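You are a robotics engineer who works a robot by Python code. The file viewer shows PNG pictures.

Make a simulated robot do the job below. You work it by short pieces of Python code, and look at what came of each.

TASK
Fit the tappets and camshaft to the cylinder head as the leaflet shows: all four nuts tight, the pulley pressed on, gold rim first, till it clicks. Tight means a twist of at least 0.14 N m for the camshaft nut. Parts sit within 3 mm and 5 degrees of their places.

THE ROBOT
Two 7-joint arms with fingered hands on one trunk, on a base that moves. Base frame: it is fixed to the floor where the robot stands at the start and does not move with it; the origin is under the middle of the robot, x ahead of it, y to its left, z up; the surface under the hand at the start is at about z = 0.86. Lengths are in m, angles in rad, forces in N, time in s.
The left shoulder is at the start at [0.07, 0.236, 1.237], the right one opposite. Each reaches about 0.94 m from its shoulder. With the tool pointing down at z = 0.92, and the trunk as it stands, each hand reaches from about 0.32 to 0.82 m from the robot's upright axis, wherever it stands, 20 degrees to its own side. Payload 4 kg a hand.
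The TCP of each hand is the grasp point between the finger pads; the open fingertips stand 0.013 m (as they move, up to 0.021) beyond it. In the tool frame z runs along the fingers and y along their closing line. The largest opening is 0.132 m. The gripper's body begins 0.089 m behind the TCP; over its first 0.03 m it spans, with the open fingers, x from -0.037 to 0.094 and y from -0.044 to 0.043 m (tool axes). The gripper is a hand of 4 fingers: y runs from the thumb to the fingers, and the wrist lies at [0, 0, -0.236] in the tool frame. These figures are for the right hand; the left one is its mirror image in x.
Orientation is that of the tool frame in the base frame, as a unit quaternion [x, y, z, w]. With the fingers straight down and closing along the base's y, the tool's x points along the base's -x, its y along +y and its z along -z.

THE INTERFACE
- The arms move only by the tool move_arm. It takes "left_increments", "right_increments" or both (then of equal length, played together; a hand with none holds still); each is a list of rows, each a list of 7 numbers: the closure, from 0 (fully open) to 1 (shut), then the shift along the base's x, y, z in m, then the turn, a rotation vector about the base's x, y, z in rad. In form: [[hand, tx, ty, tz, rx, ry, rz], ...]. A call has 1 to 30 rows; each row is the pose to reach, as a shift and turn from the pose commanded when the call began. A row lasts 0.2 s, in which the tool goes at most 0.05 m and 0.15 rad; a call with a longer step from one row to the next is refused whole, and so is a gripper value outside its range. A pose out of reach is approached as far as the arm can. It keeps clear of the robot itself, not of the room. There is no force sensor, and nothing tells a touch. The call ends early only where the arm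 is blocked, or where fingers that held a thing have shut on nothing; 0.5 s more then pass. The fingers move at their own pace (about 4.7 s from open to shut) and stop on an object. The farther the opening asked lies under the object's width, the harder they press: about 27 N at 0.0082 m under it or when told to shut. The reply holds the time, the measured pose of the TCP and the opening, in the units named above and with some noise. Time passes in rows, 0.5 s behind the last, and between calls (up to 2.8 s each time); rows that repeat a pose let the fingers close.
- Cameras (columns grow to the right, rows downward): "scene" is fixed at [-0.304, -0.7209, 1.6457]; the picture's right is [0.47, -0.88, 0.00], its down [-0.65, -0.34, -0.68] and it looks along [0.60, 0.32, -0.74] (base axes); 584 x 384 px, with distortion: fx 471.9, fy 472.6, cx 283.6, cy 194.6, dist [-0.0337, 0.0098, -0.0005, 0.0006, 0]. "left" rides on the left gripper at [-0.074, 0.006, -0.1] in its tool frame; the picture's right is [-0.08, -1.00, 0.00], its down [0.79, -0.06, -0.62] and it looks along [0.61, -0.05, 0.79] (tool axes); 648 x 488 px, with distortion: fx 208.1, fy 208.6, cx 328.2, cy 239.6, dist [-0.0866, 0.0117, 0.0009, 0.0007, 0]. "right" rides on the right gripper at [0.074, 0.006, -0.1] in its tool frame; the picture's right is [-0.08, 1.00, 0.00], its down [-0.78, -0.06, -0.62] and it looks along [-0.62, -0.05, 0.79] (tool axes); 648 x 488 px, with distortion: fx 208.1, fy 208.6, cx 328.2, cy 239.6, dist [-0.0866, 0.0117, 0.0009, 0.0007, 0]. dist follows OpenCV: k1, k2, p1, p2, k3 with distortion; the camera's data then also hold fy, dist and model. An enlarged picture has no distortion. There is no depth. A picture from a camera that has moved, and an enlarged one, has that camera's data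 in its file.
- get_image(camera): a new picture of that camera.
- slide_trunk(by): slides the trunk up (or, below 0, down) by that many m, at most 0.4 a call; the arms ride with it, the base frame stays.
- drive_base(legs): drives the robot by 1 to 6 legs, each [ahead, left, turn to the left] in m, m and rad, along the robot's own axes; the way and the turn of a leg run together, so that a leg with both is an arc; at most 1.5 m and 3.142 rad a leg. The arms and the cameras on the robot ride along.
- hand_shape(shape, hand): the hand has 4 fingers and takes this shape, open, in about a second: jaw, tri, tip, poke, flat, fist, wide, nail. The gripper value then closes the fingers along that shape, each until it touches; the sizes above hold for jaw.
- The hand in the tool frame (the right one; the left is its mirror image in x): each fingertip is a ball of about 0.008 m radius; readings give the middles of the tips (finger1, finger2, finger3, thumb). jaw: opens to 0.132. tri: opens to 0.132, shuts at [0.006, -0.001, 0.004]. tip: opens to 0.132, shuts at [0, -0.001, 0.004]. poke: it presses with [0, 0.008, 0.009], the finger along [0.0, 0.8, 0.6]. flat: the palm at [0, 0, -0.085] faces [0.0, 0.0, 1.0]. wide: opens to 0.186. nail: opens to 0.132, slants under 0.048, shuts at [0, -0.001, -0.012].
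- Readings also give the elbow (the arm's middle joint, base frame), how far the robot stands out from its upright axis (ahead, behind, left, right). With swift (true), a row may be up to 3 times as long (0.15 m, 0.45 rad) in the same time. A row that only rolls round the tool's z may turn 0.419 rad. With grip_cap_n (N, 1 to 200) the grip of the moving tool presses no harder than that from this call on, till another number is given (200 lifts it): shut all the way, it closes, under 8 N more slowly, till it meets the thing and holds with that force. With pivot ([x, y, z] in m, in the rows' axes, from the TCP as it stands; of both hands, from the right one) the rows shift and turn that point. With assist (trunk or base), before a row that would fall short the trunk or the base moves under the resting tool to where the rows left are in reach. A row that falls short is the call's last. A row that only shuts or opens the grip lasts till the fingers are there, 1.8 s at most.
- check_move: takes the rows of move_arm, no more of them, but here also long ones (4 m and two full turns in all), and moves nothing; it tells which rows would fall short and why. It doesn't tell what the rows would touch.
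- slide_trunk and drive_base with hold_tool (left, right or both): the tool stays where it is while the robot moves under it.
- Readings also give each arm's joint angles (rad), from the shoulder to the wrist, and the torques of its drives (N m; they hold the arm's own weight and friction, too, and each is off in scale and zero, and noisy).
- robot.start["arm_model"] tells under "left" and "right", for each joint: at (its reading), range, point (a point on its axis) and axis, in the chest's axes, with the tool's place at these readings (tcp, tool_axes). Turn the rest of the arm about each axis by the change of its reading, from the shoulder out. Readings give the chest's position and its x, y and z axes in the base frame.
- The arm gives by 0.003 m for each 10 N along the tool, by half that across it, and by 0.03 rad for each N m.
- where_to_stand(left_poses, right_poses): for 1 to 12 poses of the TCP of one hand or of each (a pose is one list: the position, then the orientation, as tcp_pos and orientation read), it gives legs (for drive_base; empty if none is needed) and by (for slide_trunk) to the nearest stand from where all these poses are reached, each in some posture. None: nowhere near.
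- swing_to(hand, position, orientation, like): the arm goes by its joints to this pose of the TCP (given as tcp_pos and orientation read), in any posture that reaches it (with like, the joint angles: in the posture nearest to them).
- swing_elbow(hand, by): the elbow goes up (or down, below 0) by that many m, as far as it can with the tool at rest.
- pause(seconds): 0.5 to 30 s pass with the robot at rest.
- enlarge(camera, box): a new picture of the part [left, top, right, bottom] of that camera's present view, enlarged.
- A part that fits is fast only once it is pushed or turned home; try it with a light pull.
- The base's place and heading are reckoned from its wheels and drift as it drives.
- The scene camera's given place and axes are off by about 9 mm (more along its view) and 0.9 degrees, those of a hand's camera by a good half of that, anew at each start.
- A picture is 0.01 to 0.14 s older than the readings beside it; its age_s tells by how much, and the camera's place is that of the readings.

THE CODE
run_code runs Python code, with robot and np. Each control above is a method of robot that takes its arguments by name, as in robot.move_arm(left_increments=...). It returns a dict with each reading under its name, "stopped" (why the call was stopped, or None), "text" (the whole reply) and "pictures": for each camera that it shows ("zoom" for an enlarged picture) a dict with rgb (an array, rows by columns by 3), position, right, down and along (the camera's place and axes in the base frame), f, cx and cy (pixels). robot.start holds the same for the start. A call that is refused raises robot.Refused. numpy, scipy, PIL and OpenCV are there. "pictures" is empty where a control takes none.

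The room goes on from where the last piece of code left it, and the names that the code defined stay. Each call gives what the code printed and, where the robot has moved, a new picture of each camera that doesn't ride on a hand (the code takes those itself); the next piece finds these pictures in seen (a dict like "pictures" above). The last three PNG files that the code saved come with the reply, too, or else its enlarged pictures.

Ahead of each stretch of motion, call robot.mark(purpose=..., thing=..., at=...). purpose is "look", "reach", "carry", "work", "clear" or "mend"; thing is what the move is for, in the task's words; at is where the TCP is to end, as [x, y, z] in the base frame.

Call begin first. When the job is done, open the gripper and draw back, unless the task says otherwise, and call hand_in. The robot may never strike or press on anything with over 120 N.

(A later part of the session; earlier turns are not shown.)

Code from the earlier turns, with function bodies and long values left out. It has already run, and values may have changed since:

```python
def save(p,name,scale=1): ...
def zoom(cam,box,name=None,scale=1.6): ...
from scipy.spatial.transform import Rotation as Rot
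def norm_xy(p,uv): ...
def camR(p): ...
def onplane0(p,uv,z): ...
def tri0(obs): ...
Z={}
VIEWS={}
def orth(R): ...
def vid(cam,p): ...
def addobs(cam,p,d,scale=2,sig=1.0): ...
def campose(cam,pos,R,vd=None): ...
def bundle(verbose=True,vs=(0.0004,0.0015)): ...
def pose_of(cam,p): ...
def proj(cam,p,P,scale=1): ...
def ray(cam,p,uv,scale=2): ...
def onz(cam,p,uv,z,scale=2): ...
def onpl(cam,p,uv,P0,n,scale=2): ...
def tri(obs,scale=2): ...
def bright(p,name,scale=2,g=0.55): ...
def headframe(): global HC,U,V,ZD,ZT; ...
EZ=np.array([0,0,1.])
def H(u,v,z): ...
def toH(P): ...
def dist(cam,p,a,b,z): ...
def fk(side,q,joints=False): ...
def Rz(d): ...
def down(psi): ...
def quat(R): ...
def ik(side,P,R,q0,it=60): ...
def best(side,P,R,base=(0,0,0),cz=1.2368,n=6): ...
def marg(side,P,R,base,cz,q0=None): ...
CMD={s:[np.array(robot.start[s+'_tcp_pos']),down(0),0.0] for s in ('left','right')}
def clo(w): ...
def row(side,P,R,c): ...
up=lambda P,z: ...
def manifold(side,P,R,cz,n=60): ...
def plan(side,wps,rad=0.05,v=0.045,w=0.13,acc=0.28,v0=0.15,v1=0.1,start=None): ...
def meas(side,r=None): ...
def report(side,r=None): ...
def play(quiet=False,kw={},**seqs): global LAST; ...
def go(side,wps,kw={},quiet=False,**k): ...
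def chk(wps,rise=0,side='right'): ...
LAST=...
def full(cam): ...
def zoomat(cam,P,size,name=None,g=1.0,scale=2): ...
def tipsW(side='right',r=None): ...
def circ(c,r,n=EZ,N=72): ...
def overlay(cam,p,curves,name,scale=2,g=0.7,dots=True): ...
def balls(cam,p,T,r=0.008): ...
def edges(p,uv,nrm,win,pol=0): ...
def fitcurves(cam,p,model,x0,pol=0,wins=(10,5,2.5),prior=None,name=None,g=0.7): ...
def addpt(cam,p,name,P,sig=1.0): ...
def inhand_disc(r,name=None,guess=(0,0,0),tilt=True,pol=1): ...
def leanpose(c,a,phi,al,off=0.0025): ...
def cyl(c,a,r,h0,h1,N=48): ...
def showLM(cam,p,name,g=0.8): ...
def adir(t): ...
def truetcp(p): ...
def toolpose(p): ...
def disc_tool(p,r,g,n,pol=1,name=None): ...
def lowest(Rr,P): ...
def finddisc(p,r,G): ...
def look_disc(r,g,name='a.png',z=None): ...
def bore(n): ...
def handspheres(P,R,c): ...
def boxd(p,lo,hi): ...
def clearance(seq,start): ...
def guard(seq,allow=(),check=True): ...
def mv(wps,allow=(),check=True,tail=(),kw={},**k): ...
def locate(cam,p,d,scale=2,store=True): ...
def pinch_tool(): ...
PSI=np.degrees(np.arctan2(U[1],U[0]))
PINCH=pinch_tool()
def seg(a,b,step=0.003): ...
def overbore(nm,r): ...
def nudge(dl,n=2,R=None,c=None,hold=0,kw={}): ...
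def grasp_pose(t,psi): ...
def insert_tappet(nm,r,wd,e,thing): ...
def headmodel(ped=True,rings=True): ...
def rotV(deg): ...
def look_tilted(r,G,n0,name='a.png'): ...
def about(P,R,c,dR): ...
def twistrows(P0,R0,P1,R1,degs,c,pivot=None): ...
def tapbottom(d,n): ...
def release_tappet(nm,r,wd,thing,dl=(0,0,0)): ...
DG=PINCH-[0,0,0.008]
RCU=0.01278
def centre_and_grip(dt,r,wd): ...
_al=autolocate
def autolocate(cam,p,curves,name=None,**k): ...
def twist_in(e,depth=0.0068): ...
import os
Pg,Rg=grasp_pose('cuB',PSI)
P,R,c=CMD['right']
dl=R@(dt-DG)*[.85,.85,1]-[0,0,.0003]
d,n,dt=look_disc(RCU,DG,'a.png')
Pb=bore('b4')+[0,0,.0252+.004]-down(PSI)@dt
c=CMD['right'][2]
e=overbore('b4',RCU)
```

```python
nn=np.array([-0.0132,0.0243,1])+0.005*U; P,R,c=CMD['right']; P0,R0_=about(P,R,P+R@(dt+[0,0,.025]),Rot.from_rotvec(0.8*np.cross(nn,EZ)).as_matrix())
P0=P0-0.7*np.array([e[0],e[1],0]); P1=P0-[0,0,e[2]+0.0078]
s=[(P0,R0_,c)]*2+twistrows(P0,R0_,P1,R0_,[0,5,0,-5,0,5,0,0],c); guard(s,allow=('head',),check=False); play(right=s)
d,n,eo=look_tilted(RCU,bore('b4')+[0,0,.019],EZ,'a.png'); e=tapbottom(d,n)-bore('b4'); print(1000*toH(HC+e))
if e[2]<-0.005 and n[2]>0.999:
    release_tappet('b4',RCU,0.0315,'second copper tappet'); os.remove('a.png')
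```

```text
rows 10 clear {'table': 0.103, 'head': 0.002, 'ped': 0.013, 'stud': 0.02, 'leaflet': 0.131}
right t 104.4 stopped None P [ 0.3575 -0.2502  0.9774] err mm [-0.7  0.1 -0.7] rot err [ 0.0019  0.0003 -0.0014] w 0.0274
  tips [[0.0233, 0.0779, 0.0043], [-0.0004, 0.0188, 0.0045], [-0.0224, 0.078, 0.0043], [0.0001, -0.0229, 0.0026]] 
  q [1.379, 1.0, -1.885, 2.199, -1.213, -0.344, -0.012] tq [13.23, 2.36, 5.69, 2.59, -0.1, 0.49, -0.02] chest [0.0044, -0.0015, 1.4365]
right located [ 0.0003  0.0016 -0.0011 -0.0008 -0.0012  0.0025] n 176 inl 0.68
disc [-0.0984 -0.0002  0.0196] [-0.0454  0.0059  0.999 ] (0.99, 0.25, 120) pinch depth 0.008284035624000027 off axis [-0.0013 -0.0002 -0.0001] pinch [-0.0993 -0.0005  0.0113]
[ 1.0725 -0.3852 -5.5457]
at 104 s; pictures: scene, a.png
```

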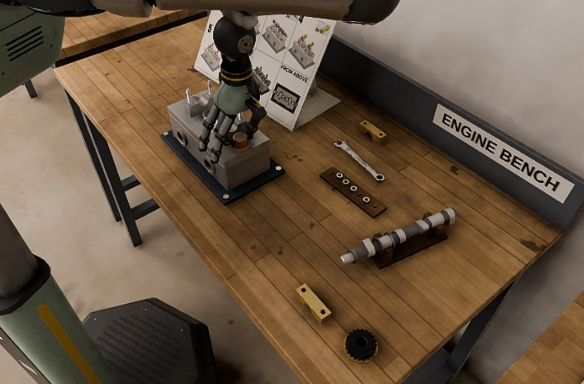

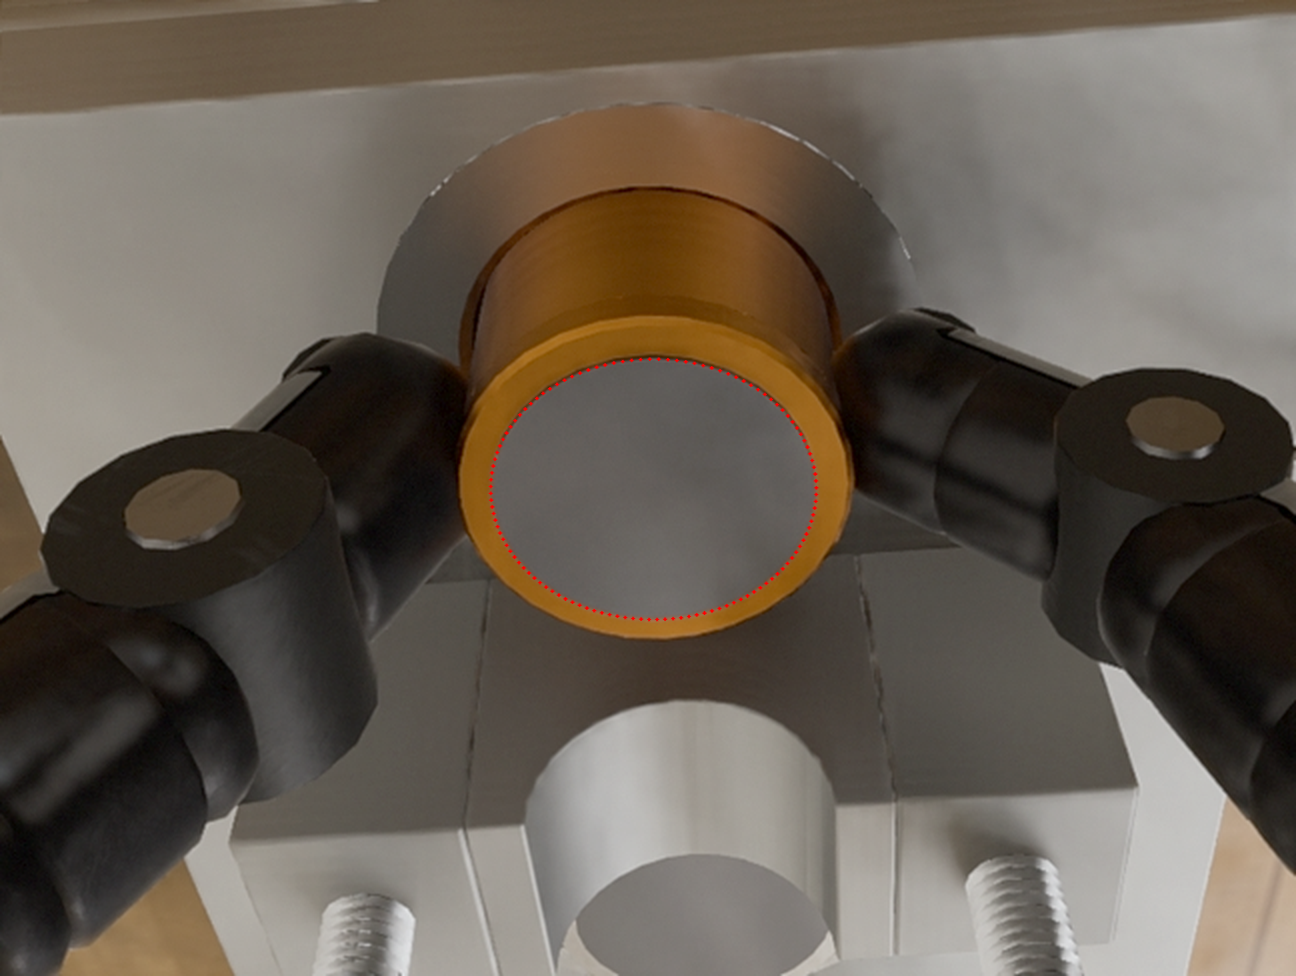

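```python
release_tappet('b4',RCU,0.0315,'second copper tappet',-0.0012*EZ)
nose=tri([('scene',Z['S4'],(95,579)),('right',Z['R3'],(636,790)),('left',Z['L2'],(1138,896))])[0]
tail=tri([('scene',Z['S4'],(1030,178)),('right',Z['R2'],(281,660)),('left',Z['L3'],(1245,490))])[0]
c1=tri([('scene',Z['S4'],(395,449)),('right',Z['R2'],(407,284))])[0]; c2=tri([('scene',Z['S4'],(497,404)),('right',Z['R2'],(383,353))])[0]
aC=(tail-nose); aC[2]=0; aC/=np.linalg.norm(aC); cC=(c1+c2)/2+0.0625*aC; print(nose,tail,cC,np.degrees(np.arctan2(aC[1],aC[0])),(nose-cC)@aC,(tail-cC)@aC,(c1-cC)@aC,(c2-cC)@aC)
def arc(c,a,r,o,half=80,N=24):
    e1=o-c; e1=e1-(e1@a)*a; e1/=np.linalg.norm(e1); e2=np.cross(a,e1); t=np.radians(np.linspace(-half,half,N)); return c+r*(np.outer(np.cos(t),e1)+np.outer(np.sin(t),e2))
def sil(c,a,r,s0,s1,o,step=0.0012):
    e1=o-c; e1=e1-(e1@a)*a; D=np.linalg.norm(e1); e1/=D; e2=np.cross(a,e1); k=r/D; N=max(4,int(round(abs(s1-s0)/step)))
    return [c+r*(k*e1+sg*np.sqrt(1-k*k)*e2)+np.outer(np.linspace(s0,s1,N),a) for sg in(-1,1)]
CS=dict(nose=.009,shaft=.0105,jour=.0128)
def cammodel(c,a,o,rr=None):
    rn,rs_,rj=rr if rr is not None else (CS['nose'],CS['shaft'],CS['jour'])
    return sil(c,a,rn,-.156,-.143,o)+sil(c,a,rs_,-.128,-.11,o)+sil(c,a,rj,-.069,-.056,o)+sil(c,a,rs_,-.014,.014,o)+sil(c,a,rj,.05,.075,o)
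def camaxis(x): a=np.array([np.cos(x[3]),np.sin(x[3]),x[4]]); return a/np.linalg.norm(a)
for cam,z,nm in (('scene',Z['S4'],'a.png'),('right',Z['R2'],'b.png')):
    o,_=pose_of(cam,z); overlay(cam,z,cammodel(cC,aC,o)+[arc(cC+s_*aC,aC,r_,o) for s_,r_ in ((-.078,.0168),(-.047,.0168),(-.14,.009),(.047,.0128),(.078,.0128),(-.032,.0135),(-.02,.0135))],nm)
os.remove('c.png')
```

```text
right t 106.1 stopped None P [ 0.3591 -0.2496  0.9769] err mm [ 0.9  0.7 -0. ] rot err [0.0019 0.0003 0.0002] w 0.0425
  tips [[0.0224, 0.1014, -0.0114], [0.0003, 0.0287, 0.0048], [-0.023, 0.1018, -0.0102], [-0.0005, -0.0296, 0.0027]] 
  q [1.377, 0.998, -1.885, 2.197, -1.211, -0.344, -0.016] tq [13.31, 1.96, 5.72, 2.09, 0.14, 0.1, 0.03] chest [0.0041, -0.0013, 1.4366]
right located [ 0.0008  0.0019 -0.0005 -0.0013 -0.001   0.0027] n 187 inl 0.71
disc [-0.0971  0.0003  0.0064] [-0.0019 -0.0015  1.    ] (0.98, 0.24, 120) pinch depth -0.004464081359854994 off axis [-0.0021 -0.001  -0.    ] pinch [-0.0992 -0.0007  0.0108]
[ 0.2213 -0.5564  0.9007] [ 0.444  -0.7119  0.9001] [ 0.3522 -0.6476  0.9003] -34.92575590424103 -0.15944323506408362 0.11209281503558352 -0.07689090621156652 -0.048109093788433414
at 106 s; pictures: scene, a.png, b.png
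```

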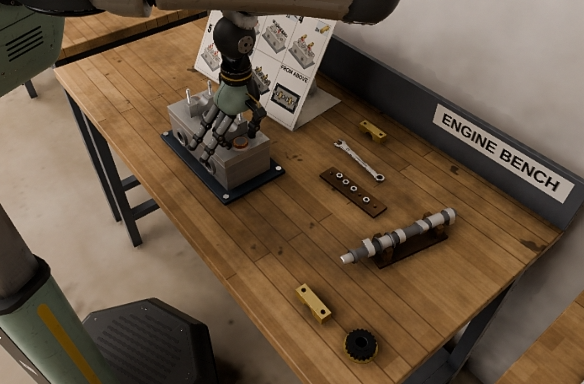

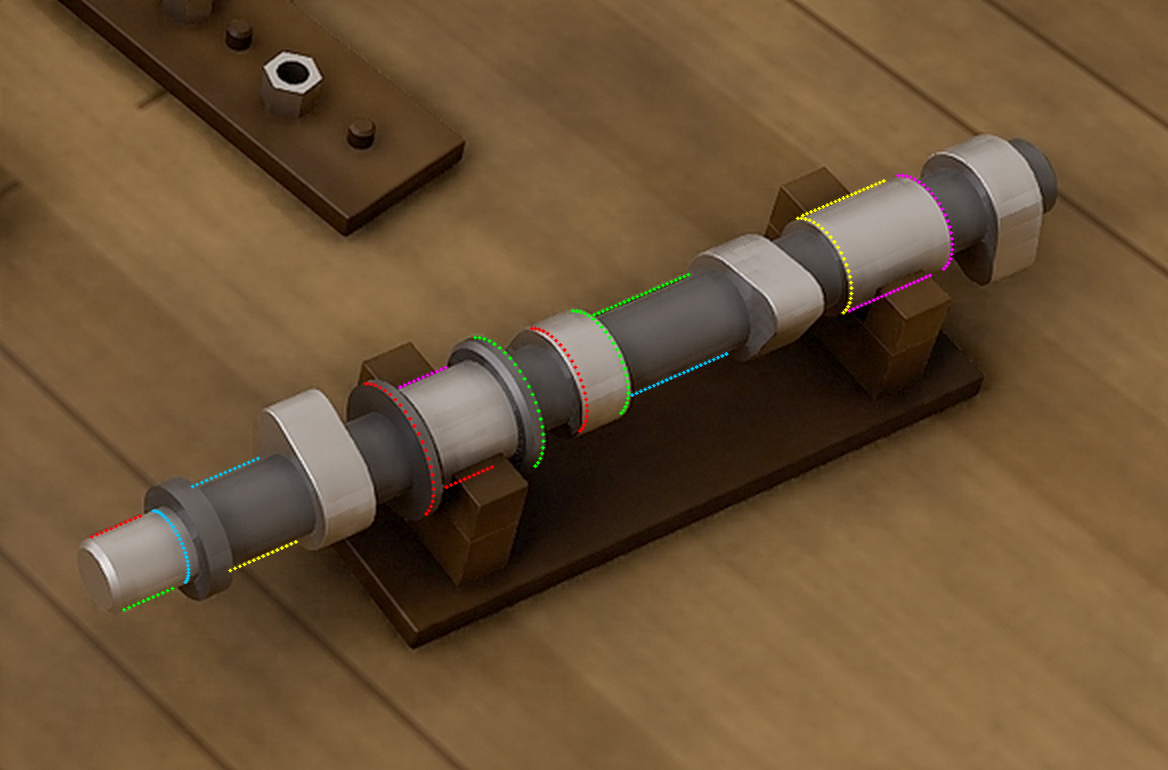

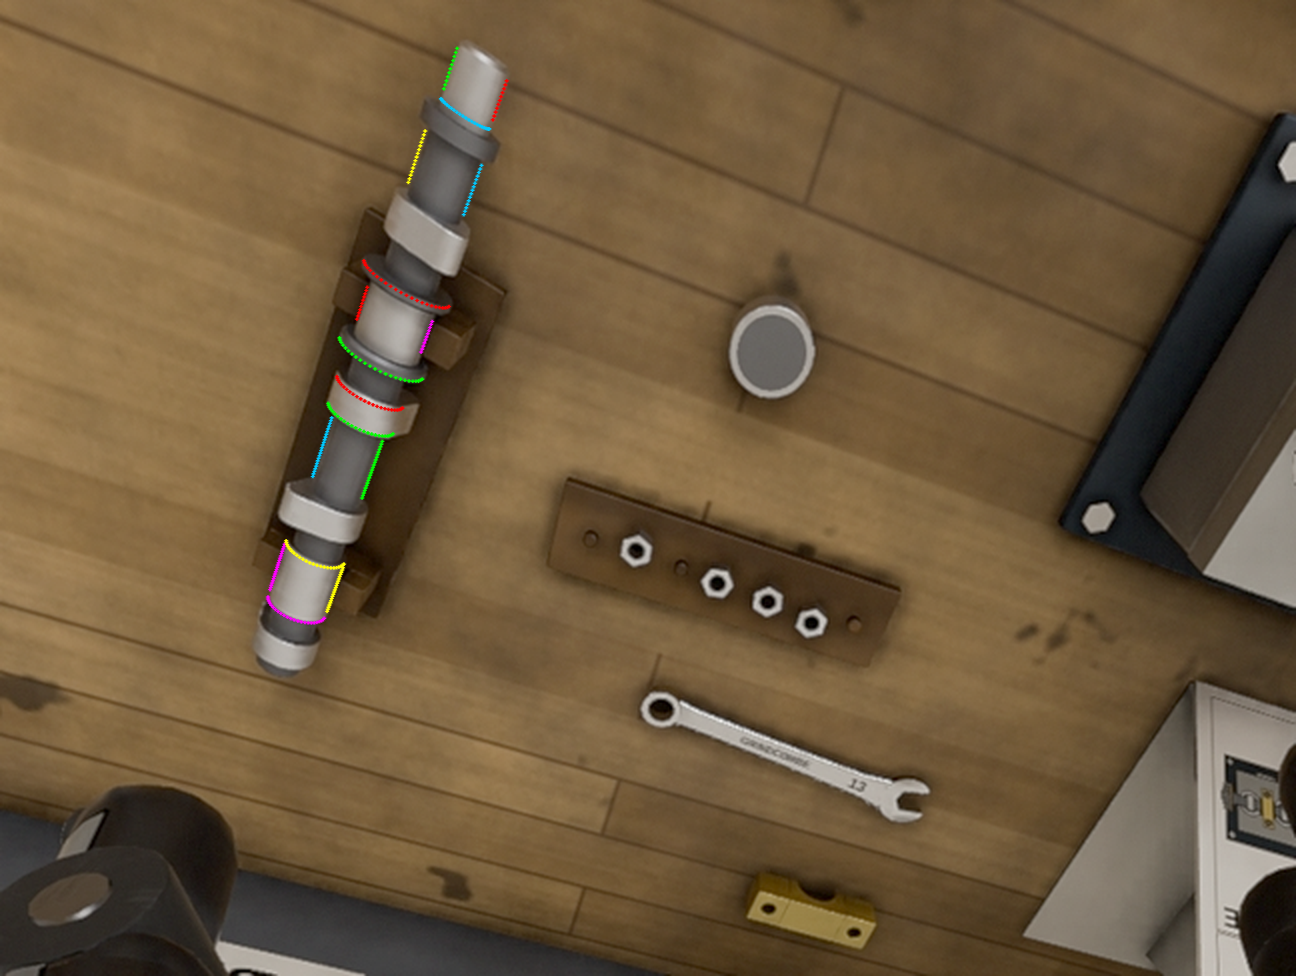

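```python
psC=np.degrees(np.arctan2(aC[1],aC[0])); Rg=down(psC); Pg=cC-0.001*aC-[0,0,.0015]-Rg@PINCH
robot.mark(purpose='reach',thing='camshaft',at=Pg.tolist())
mv([(H(-.102,0,.04),None,None),(H(-.16,0.01,.06),None,None)],rad=.02,v=.03,allow=('head',))
LAST=robot.hand_shape(shape='jaw',hand='right'); CMD['right'][2]=0.0; report('right')
s=plan('right',[(up(Pg,.975),Rg,None),(Pg+[0,0,.008],None,None)],rad=.03,acc=.16); s=[(P,R,clo(.06)) for P,R,c in s+[s[-1]]]; guard(s); play(right=s)
full('right'); Z['a']=zoom('right',[170,0,490,330]); o,_=pose_of('right',Z['a']); overlay('right',Z['a'],cammodel(cC,aC,o),'a.png');
```

```text
rows 6 clear {'table': 0.104, 'head': 0.004, 'ped': 0.016, 'stud': 0.025, 'leaflet': 0.127}
right t 107.6 stopped None P [ 0.3438 -0.3101  1.0225] err mm [-0.9 -1.   0.2] rot err [0.0036 0.0014 0.0003] w 0.0425
  tips [[0.0231, 0.1011, -0.0089], [0.0003, 0.0287, 0.0048], [-0.0235, 0.1028, -0.013], [0.0003, -0.0302, 0.0028]] 
  q [1.503, 1.236, -1.883, 2.297, -1.279, -0.243, -0.138] tq [11.06, 0.51, 6.0, 1.72, 0.12, 0.11, 0.08] chest [0.0038, -0.0004, 1.4349]
right t 108.5 stopped None P [ 0.3438 -0.3099  1.0223] err mm [-0.9 -0.8  0. ] rot err [0.0019 0.0003 0.0002] w 0.1316
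  tips [[0.0227, 0.0733, 0.0071], [0.0001, 0.0723, 0.0056], [-0.0227, 0.0751, 0.0048], [0.0001, -0.072, 0.0051]] 
  q [1.503, 1.234, -1.883, 2.297, -1.279, -0.244, -0.134] tq [10.77, 0.61, 5.83, 1.43, 0.13, 0.07, 0.03] chest [0.0038, -0.0005, 1.4349]
rows 22 clear {'table': 0.037, 'head': 0.049, 'ped': 0.065, 'stud': 0.07, 'leaflet': 0.125}
right t 113.4 stopped None P [ 0.3511 -0.6466  0.9105] err mm [-0.4 -0.7 -0.7] rot err [ 0.0007 -0.0044 -0.0017] w 0.0594
  tips [[0.0232, 0.0373, 0.0059], [0.0, 0.0378, 0.0058], [-0.0231, 0.0373, 0.0052], [0.0001, -0.0404, 0.0047]] 
  q [1.272, 1.442, -1.983, 1.346, -0.862, 0.11, 0.564] tq [9.13, 6.57, 5.59, -1.32, 0.09, -0.02, 0.03] chest [0.0043, -0.0013, 1.4359]
at 113 s; pictures: scene, a.png
```

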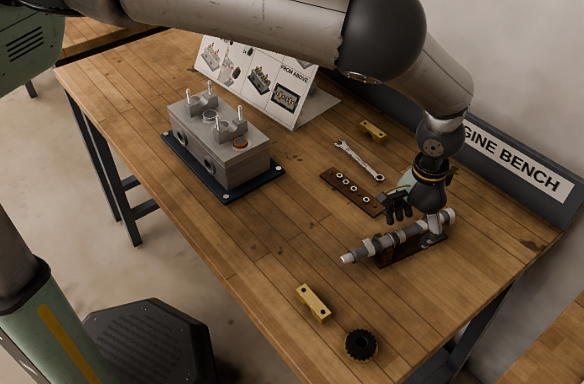

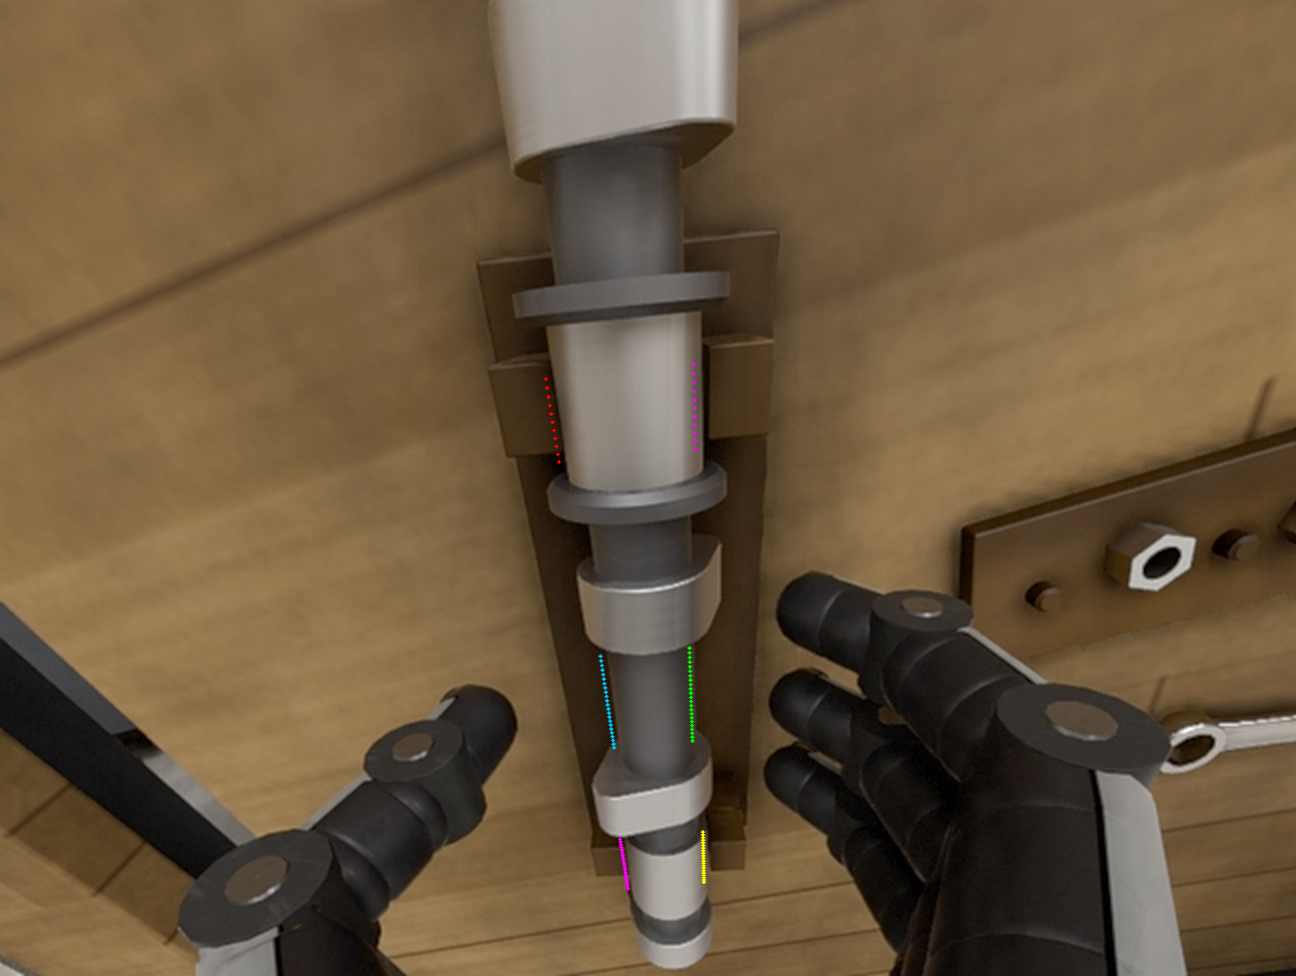

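```python
Z['C0']=Z['a']
def cammodel2(c,a,o,g):
    rs_,rj,rc,rb=g[:4]; cv=sil(c,a,rj,-.072,-.053,o)+sil(c,a,rs_,-.008,.016,o)+sil(c,a,rs_,-.090,-.083,o)+sil(c,a,rj,.062,.075,o)
    cv+=[arc(c+g[4]*a,a,rc,o,65),arc(c+g[5]*a,a,rc,o,65),arc(c+g[6]*a,a,rj,o,65),arc(c+g[7]*a,a,rc,o,65),arc(c+g[8]*a,a,rj,o,45,12),arc(c+g[9]*a,a,rj,o,65)]
    return cv
g0=np.array([.0105,.0128,.0168,.0135,-.0785,-.075,-.050,-.0465,.047,.078])
o,_=pose_of('right',Z['a']); wC=np.cross(EZ,aC)
for uv,r_ in (((620,278),.0168),((622,305),.0168),((637,490),.0128),((638,523),.0168),((665,853),.0128),((670,920),.0128),((640,588),.0135),((645,653),.0135)):
    print(uv,(onz('right',Z['a'],uv,cC[2]+r_)-cC)@aC)
x,q=fitcurves('right',Z['a'],lambda x:cammodel2(cC+x[0]*wC,adir(x[1]),o,x[2:]),[.001,np.radians(psC),*g0],wins=(6,3,2),prior=[.003,.02]+[.002]*10,name='a.png'); print(x,q); GC=x[2:].copy(); xC=x
os_,_=pose_of('scene',Z['S4'])
x,q=fitcurves('scene',Z['S4'],lambda x:cammodel(cC+x[0]*wC,adir(x[1]),os_,x[2:]),[0,np.radians(psC),.009,.0105,.0128],wins=(3,2,1.5)); print(x,q)
```

```text
(620, 278) -0.08049703376527241
(622, 305) -0.07762875328424348
(637, 490) -0.05250782119228133
(638, 523) -0.04815406742374559
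(665, 853) 0.04449189561060982
(670, 920) 0.0777558411579357
(640, 588) -0.03501771925337091
(645, 653) -0.02076865853216647
[ 0.0014 -0.6102  0.0103  0.0128  0.0172  0.0135 -0.0775 -0.0762 -0.0498 -0.0483  0.0454  0.0776] (0.94, 0.24, 220)
[-0.0001 -0.6101  0.009   0.01    0.0125] (0.93, 0.25, 159)
at 113 s; pictures: a.png
```

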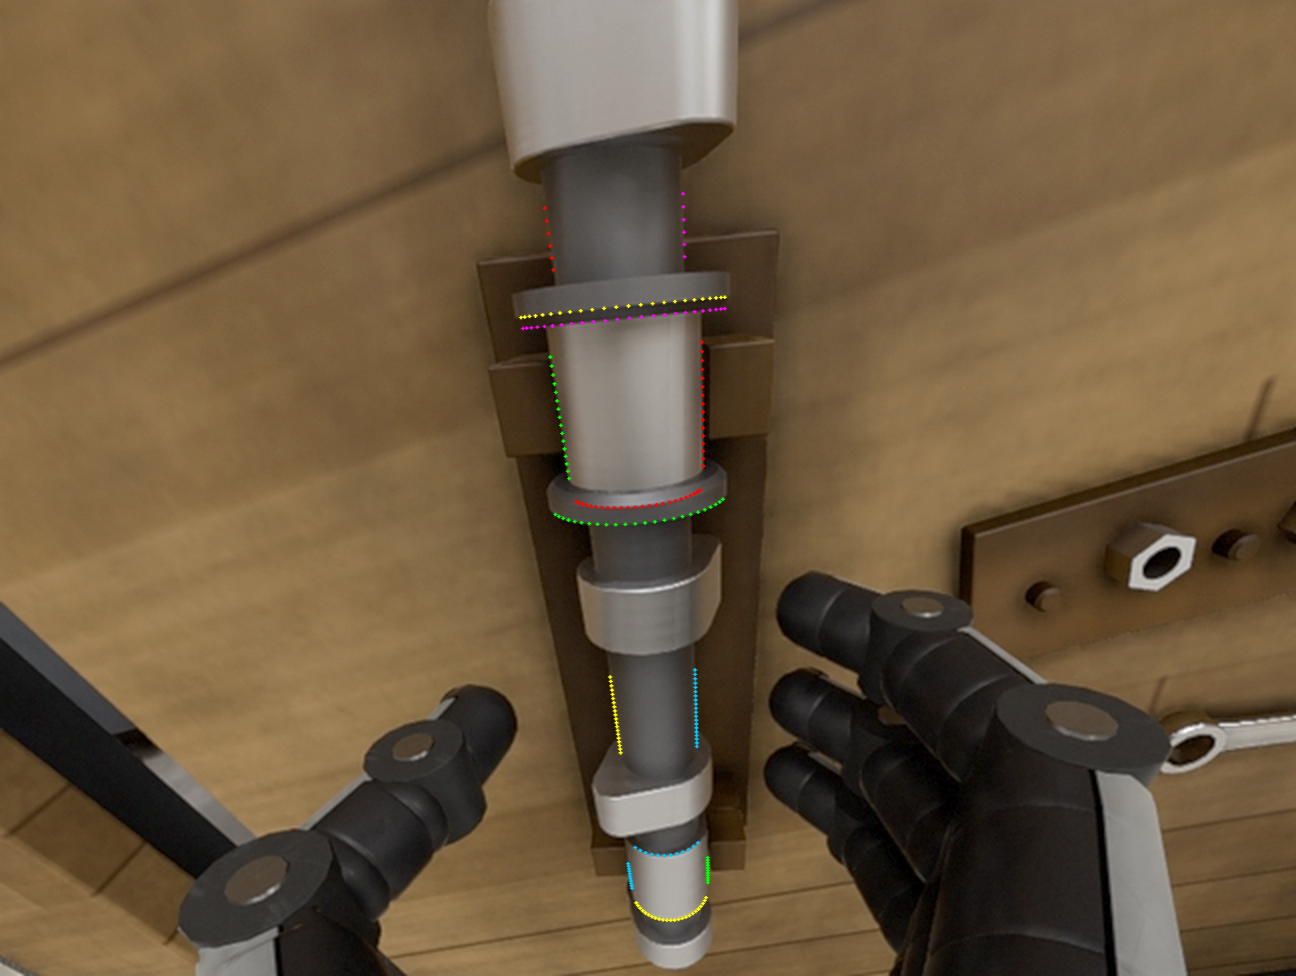

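```python
def cammodel3(c,a,o):
    rs_,rj,rc=.0102,.0127,.0171
    return sil(c,a,rj,-.072,-.053,o)+sil(c,a,rs_,-.008,.016,o)+sil(c,a,rs_,-.090,-.082,o)+sil(c,a,rj,.062,.075,o)+[arc(c-.0785*a,a,rc,o,65),arc(c-.0508*a,a,rj,o,60),arc(c-.0465*a,a,rc,o,65),arc(c+.0465*a,a,rj,o,45,12),arc(c+.0785*a,a,rj,o,65)]
def look_cam(c0,a0,name='a.png',z=None,loc=False,wins=(7,4,2)):
    if z is None:
        full('right'); z=zoom('right',[170,0,490,330]); Z['a']=z
    if loc: autolocate('right',z,headmodel())
    o,_=pose_of('right',z)
    x,q=fitcurves('right',z,lambda x:cammodel3(x[:3],camaxis(x),o),[*c0,np.arctan2(a0[1],a0[0]),a0[2]],wins=wins,prior=[.003]*3+[.03]*2,name=name)
    P,R=toolpose(z); a=camaxis(x); ct=R.T@(x[:3]-P); at=R.T@a; print('cam',x[:3],a,q,'tool',ct,at); return x[:3],a,ct,at
cc,aa,ct,at=look_cam(cC+.0014*wC-.0015*aC,aC,None,z=Z['C0'],wins=(3,2,2))
P,R,c=CMD['right']; dl=R@(ct-(PINCH+[-.001,0,-.002]))*[.85,.85,1]; print(dl)
play(right=[(P+dl*t,R,clo(.046)) for t in(.3,.65,.9,1)]+[(P+dl,R,1.0)]*2)
cc,aa,ct,at=look_cam(cc,aa,'a.png')
full('scene'); Z['b']=zoomat('scene',cC,0.07,'b.png',0.7)
```

```text
cam [ 0.3514 -0.6453  0.9011] [ 0.8195 -0.5731  0.0006] (0.91, 0.24, 211) tool [0.0003 0.0025 0.0104] [-1.      0.0016  0.0013]
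[ 0.0005  0.0033 -0.008 ]
right t 117.0 stopped None P [ 0.3519 -0.6433  0.9016] err mm [-0.1 -0.7 -1.6] rot err [ 0.      0.     -0.0017] w 0.021
  tips [[0.0233, 0.0203, 0.0043], [-0.0004, 0.0154, 0.005], [-0.024, 0.0202, 0.0052], [0.0003, -0.0172, 0.0019]] 
  q [1.253, 1.426, -1.986, 1.342, -0.841, 0.108, 0.578] tq [9.82, 7.03, 6.24, -1.21, -0.03, 0.2, 0.07] chest [0.0047, -0.0018, 1.4358]
cam [ 0.351  -0.6456  0.8992] [ 0.8198 -0.5727 -0.001 ] (0.9, 0.23, 215) tool [-0.0012 -0.0011  0.0024] [-1.      0.0011  0.0002]
at 117 s; pictures: scene, a.png, b.png
```

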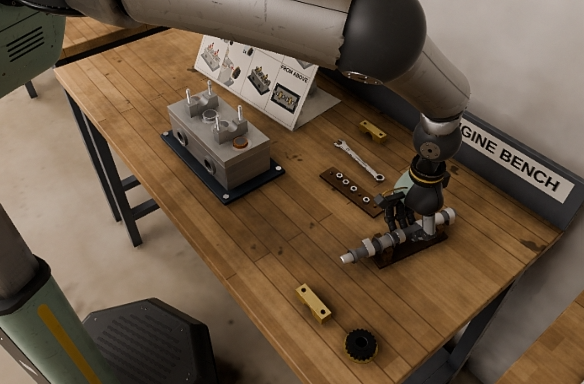

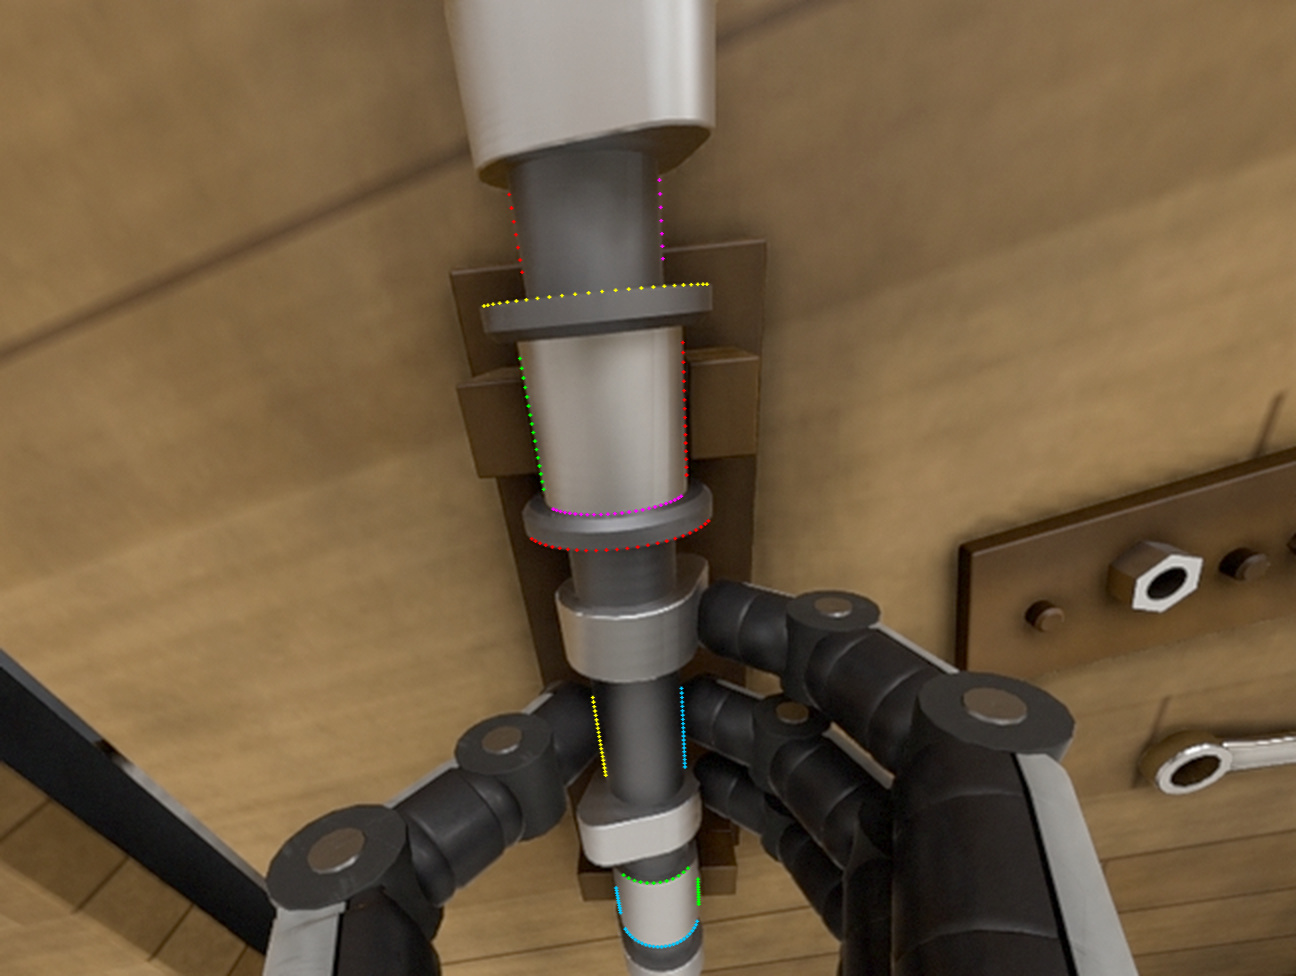

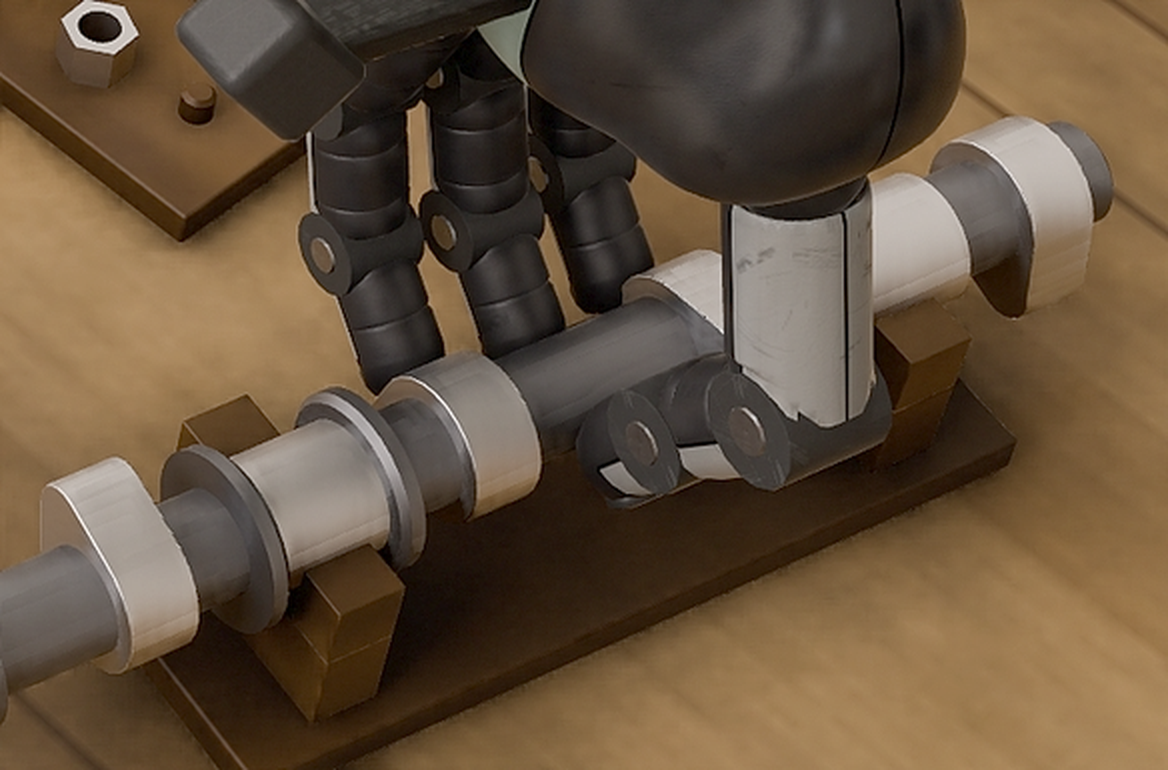

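```python
robot.mark(purpose='carry',thing='camshaft',at=H(0,0,.033).tolist())
nudge([0,0,.012],5,hold=1)
cc,aa,ct,at=look_cam(cc+[0,0,.011],aa,'a.png')
```

```text
right t 118.2 stopped None P [ 0.352  -0.6447  0.912 ] err mm [ 0.  -2.1 -3.2] rot err [ 0.0026 -0.005  -0.0023] w 0.021
  tips [[0.0227, 0.0188, 0.004], [-0.0004, 0.0154, 0.005], [-0.0229, 0.0176, 0.0045], [0.0003, -0.0172, 0.0019]] 
  q [1.271, 1.449, -1.972, 1.365, -0.869, 0.096, 0.571] tq [11.25, 7.02, 7.47, -2.16, 0.15, 0.06, -0.02] chest [0.0031, -0.003, 1.4352]
cam [ 0.3511 -0.6467  0.9085] [ 0.8054 -0.5822  0.1111] (0.88, 0.25, 211) tool [-0.0011 -0.0012  0.0038] [-0.9939 -0.0141 -0.109 ]
at 118 s; pictures: scene, a.png
```

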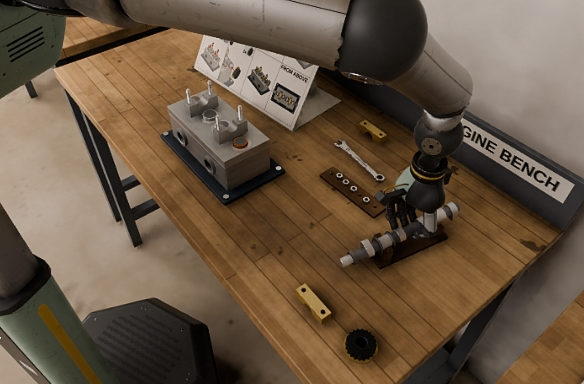

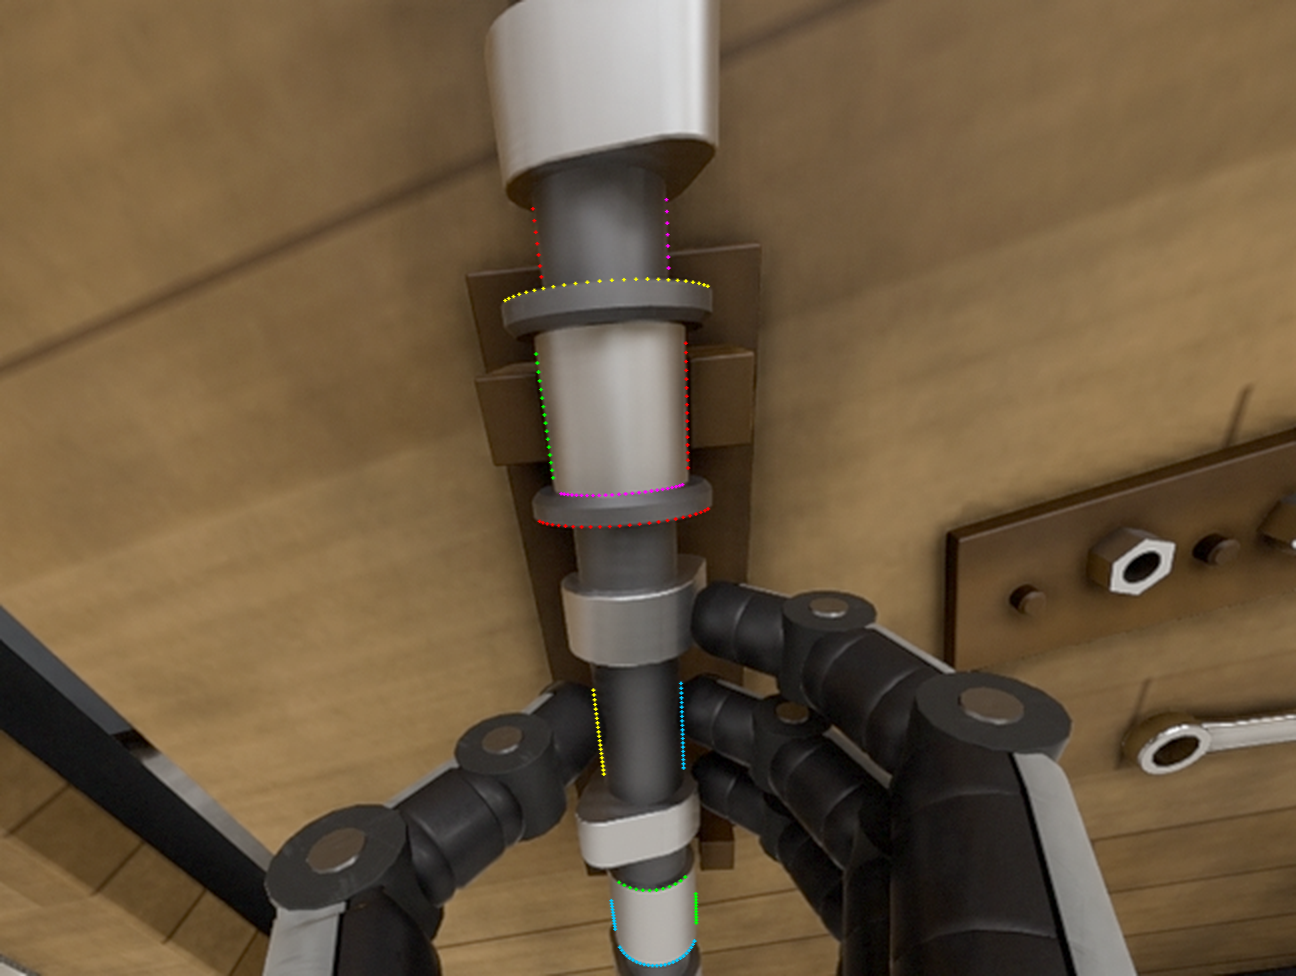

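```python
P,R,c=CMD['right']; P0=P-[0,0,.0112]; P1=P0-0.0085*aC-[0,0,.003]
robot.mark(purpose='mend',thing='camshaft',at=P1.tolist())
play(right=[(P+(P0-P)*t,R,c) for t in(.3,.65,1)]+[(P0,R,clo(.042))]+[(P0+(P1-P0)*t,R,clo(.042)) for t in(.5,1,1,1)])
cc,aa,ct,at=look_cam(np.array([.3512,-.6455,.9002]),aC,'a.png')
```

```text
right t 120.9 stopped None P [ 0.3457 -0.6383  0.9   ] err mm [ 0.7 -0.6 -1. ] rot err [ 0.0013 -0.0025 -0.0023] w 0.0419
  tips [[0.0228, 0.029, 0.0046], [-0.0008, 0.0286, 0.0049], [-0.0228, 0.0291, 0.0048], [0.0, -0.0302, 0.0039]] 
  q [1.237, 1.443, -1.979, 1.375, -0.829, 0.089, 0.588] tq [8.73, 6.35, 5.23, -1.61, 0.03, 0.17, 0.0] chest [0.0042, -0.0024, 1.4363]
cam [ 0.3514 -0.6457  0.9014] [ 0.8153 -0.5791  0.0016] (0.95, 0.24, 208) tool [-0.0095 -0.0011  0.0006] [-1.     -0.0054  0.0018]
at 121 s; pictures: scene, a.png
```

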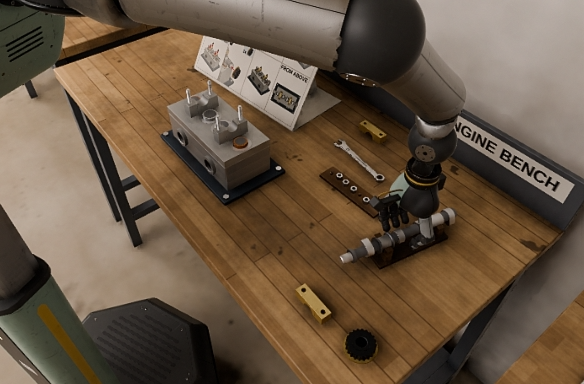

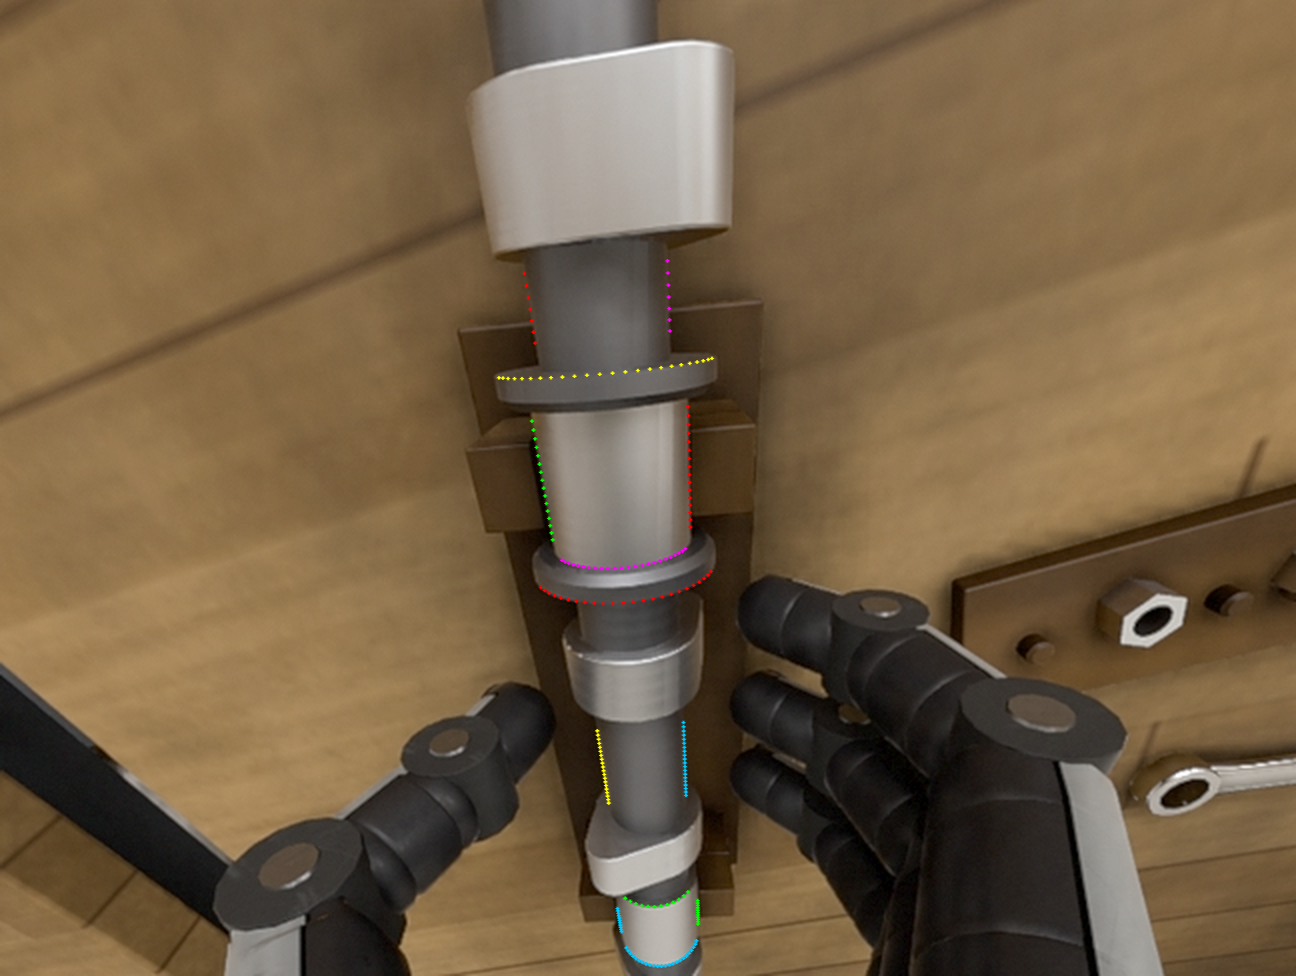

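```python
P,R,c=CMD['right']
play(right=[(P,R,1.0)]*10)
cc,aa,ct,at=look_cam(cc,aa,None)
robot.mark(purpose='carry',thing='camshaft',at=H(-.009,0,.031).tolist())
nudge([0,0,.012],5,hold=1)
cc,aa,ct,at=look_cam(cc+[0,0,.009],aa,'a.png')
```

```text
right t 124.5 stopped None P [ 0.3453 -0.6384  0.9   ] err mm [ 0.3 -0.7 -1. ] rot err [ 0.0032 -0.0031 -0.0017] w 0.0181
  tips [[0.0236, 0.0202, 0.0043], [0.0006, 0.0144, 0.0051], [-0.0234, 0.0164, 0.0056], [0.0005, -0.0161, 0.0039]] 
  q [1.237, 1.443, -1.979, 1.375, -0.829, 0.091, 0.588] tq [10.1, 6.11, 6.66, -1.41, 0.7, 0.13, 0.06] chest [0.004, -0.0027, 1.4363]
cam [ 0.3517 -0.6455  0.9014] [ 0.8162 -0.5777  0.0013] (0.91, 0.25, 208) tool [-0.01   -0.0004 -0.    ] [-1.     -0.0048  0.0005]
right t 126.1 stopped None P [ 0.3451 -0.6379  0.9128] err mm [ 0.1 -0.2 -0.2] rot err [ 0.0007 -0.0044 -0.0017] w 0.0172
  tips [[0.0236, 0.0202, 0.0043], [0.0006, 0.0144, 0.0051], [-0.0229, 0.0151, 0.0054], [0.0005, -0.0161, 0.0039]] 
  q [1.26, 1.471, -1.957, 1.408, -0.871, 0.073, 0.581] tq [10.71, 7.24, 7.91, -1.65, 0.01, -0.01, 0.05] chest [0.0053, -0.0036, 1.4366]
cam [ 0.3513 -0.6444  0.9138] [ 0.8096 -0.5862  0.0309] (0.88, 0.24, 195) tool [-0.0097 -0.0005 -0.0001] [-0.9995 -0.015  -0.0291]
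at 126 s; pictures: scene, a.png
```

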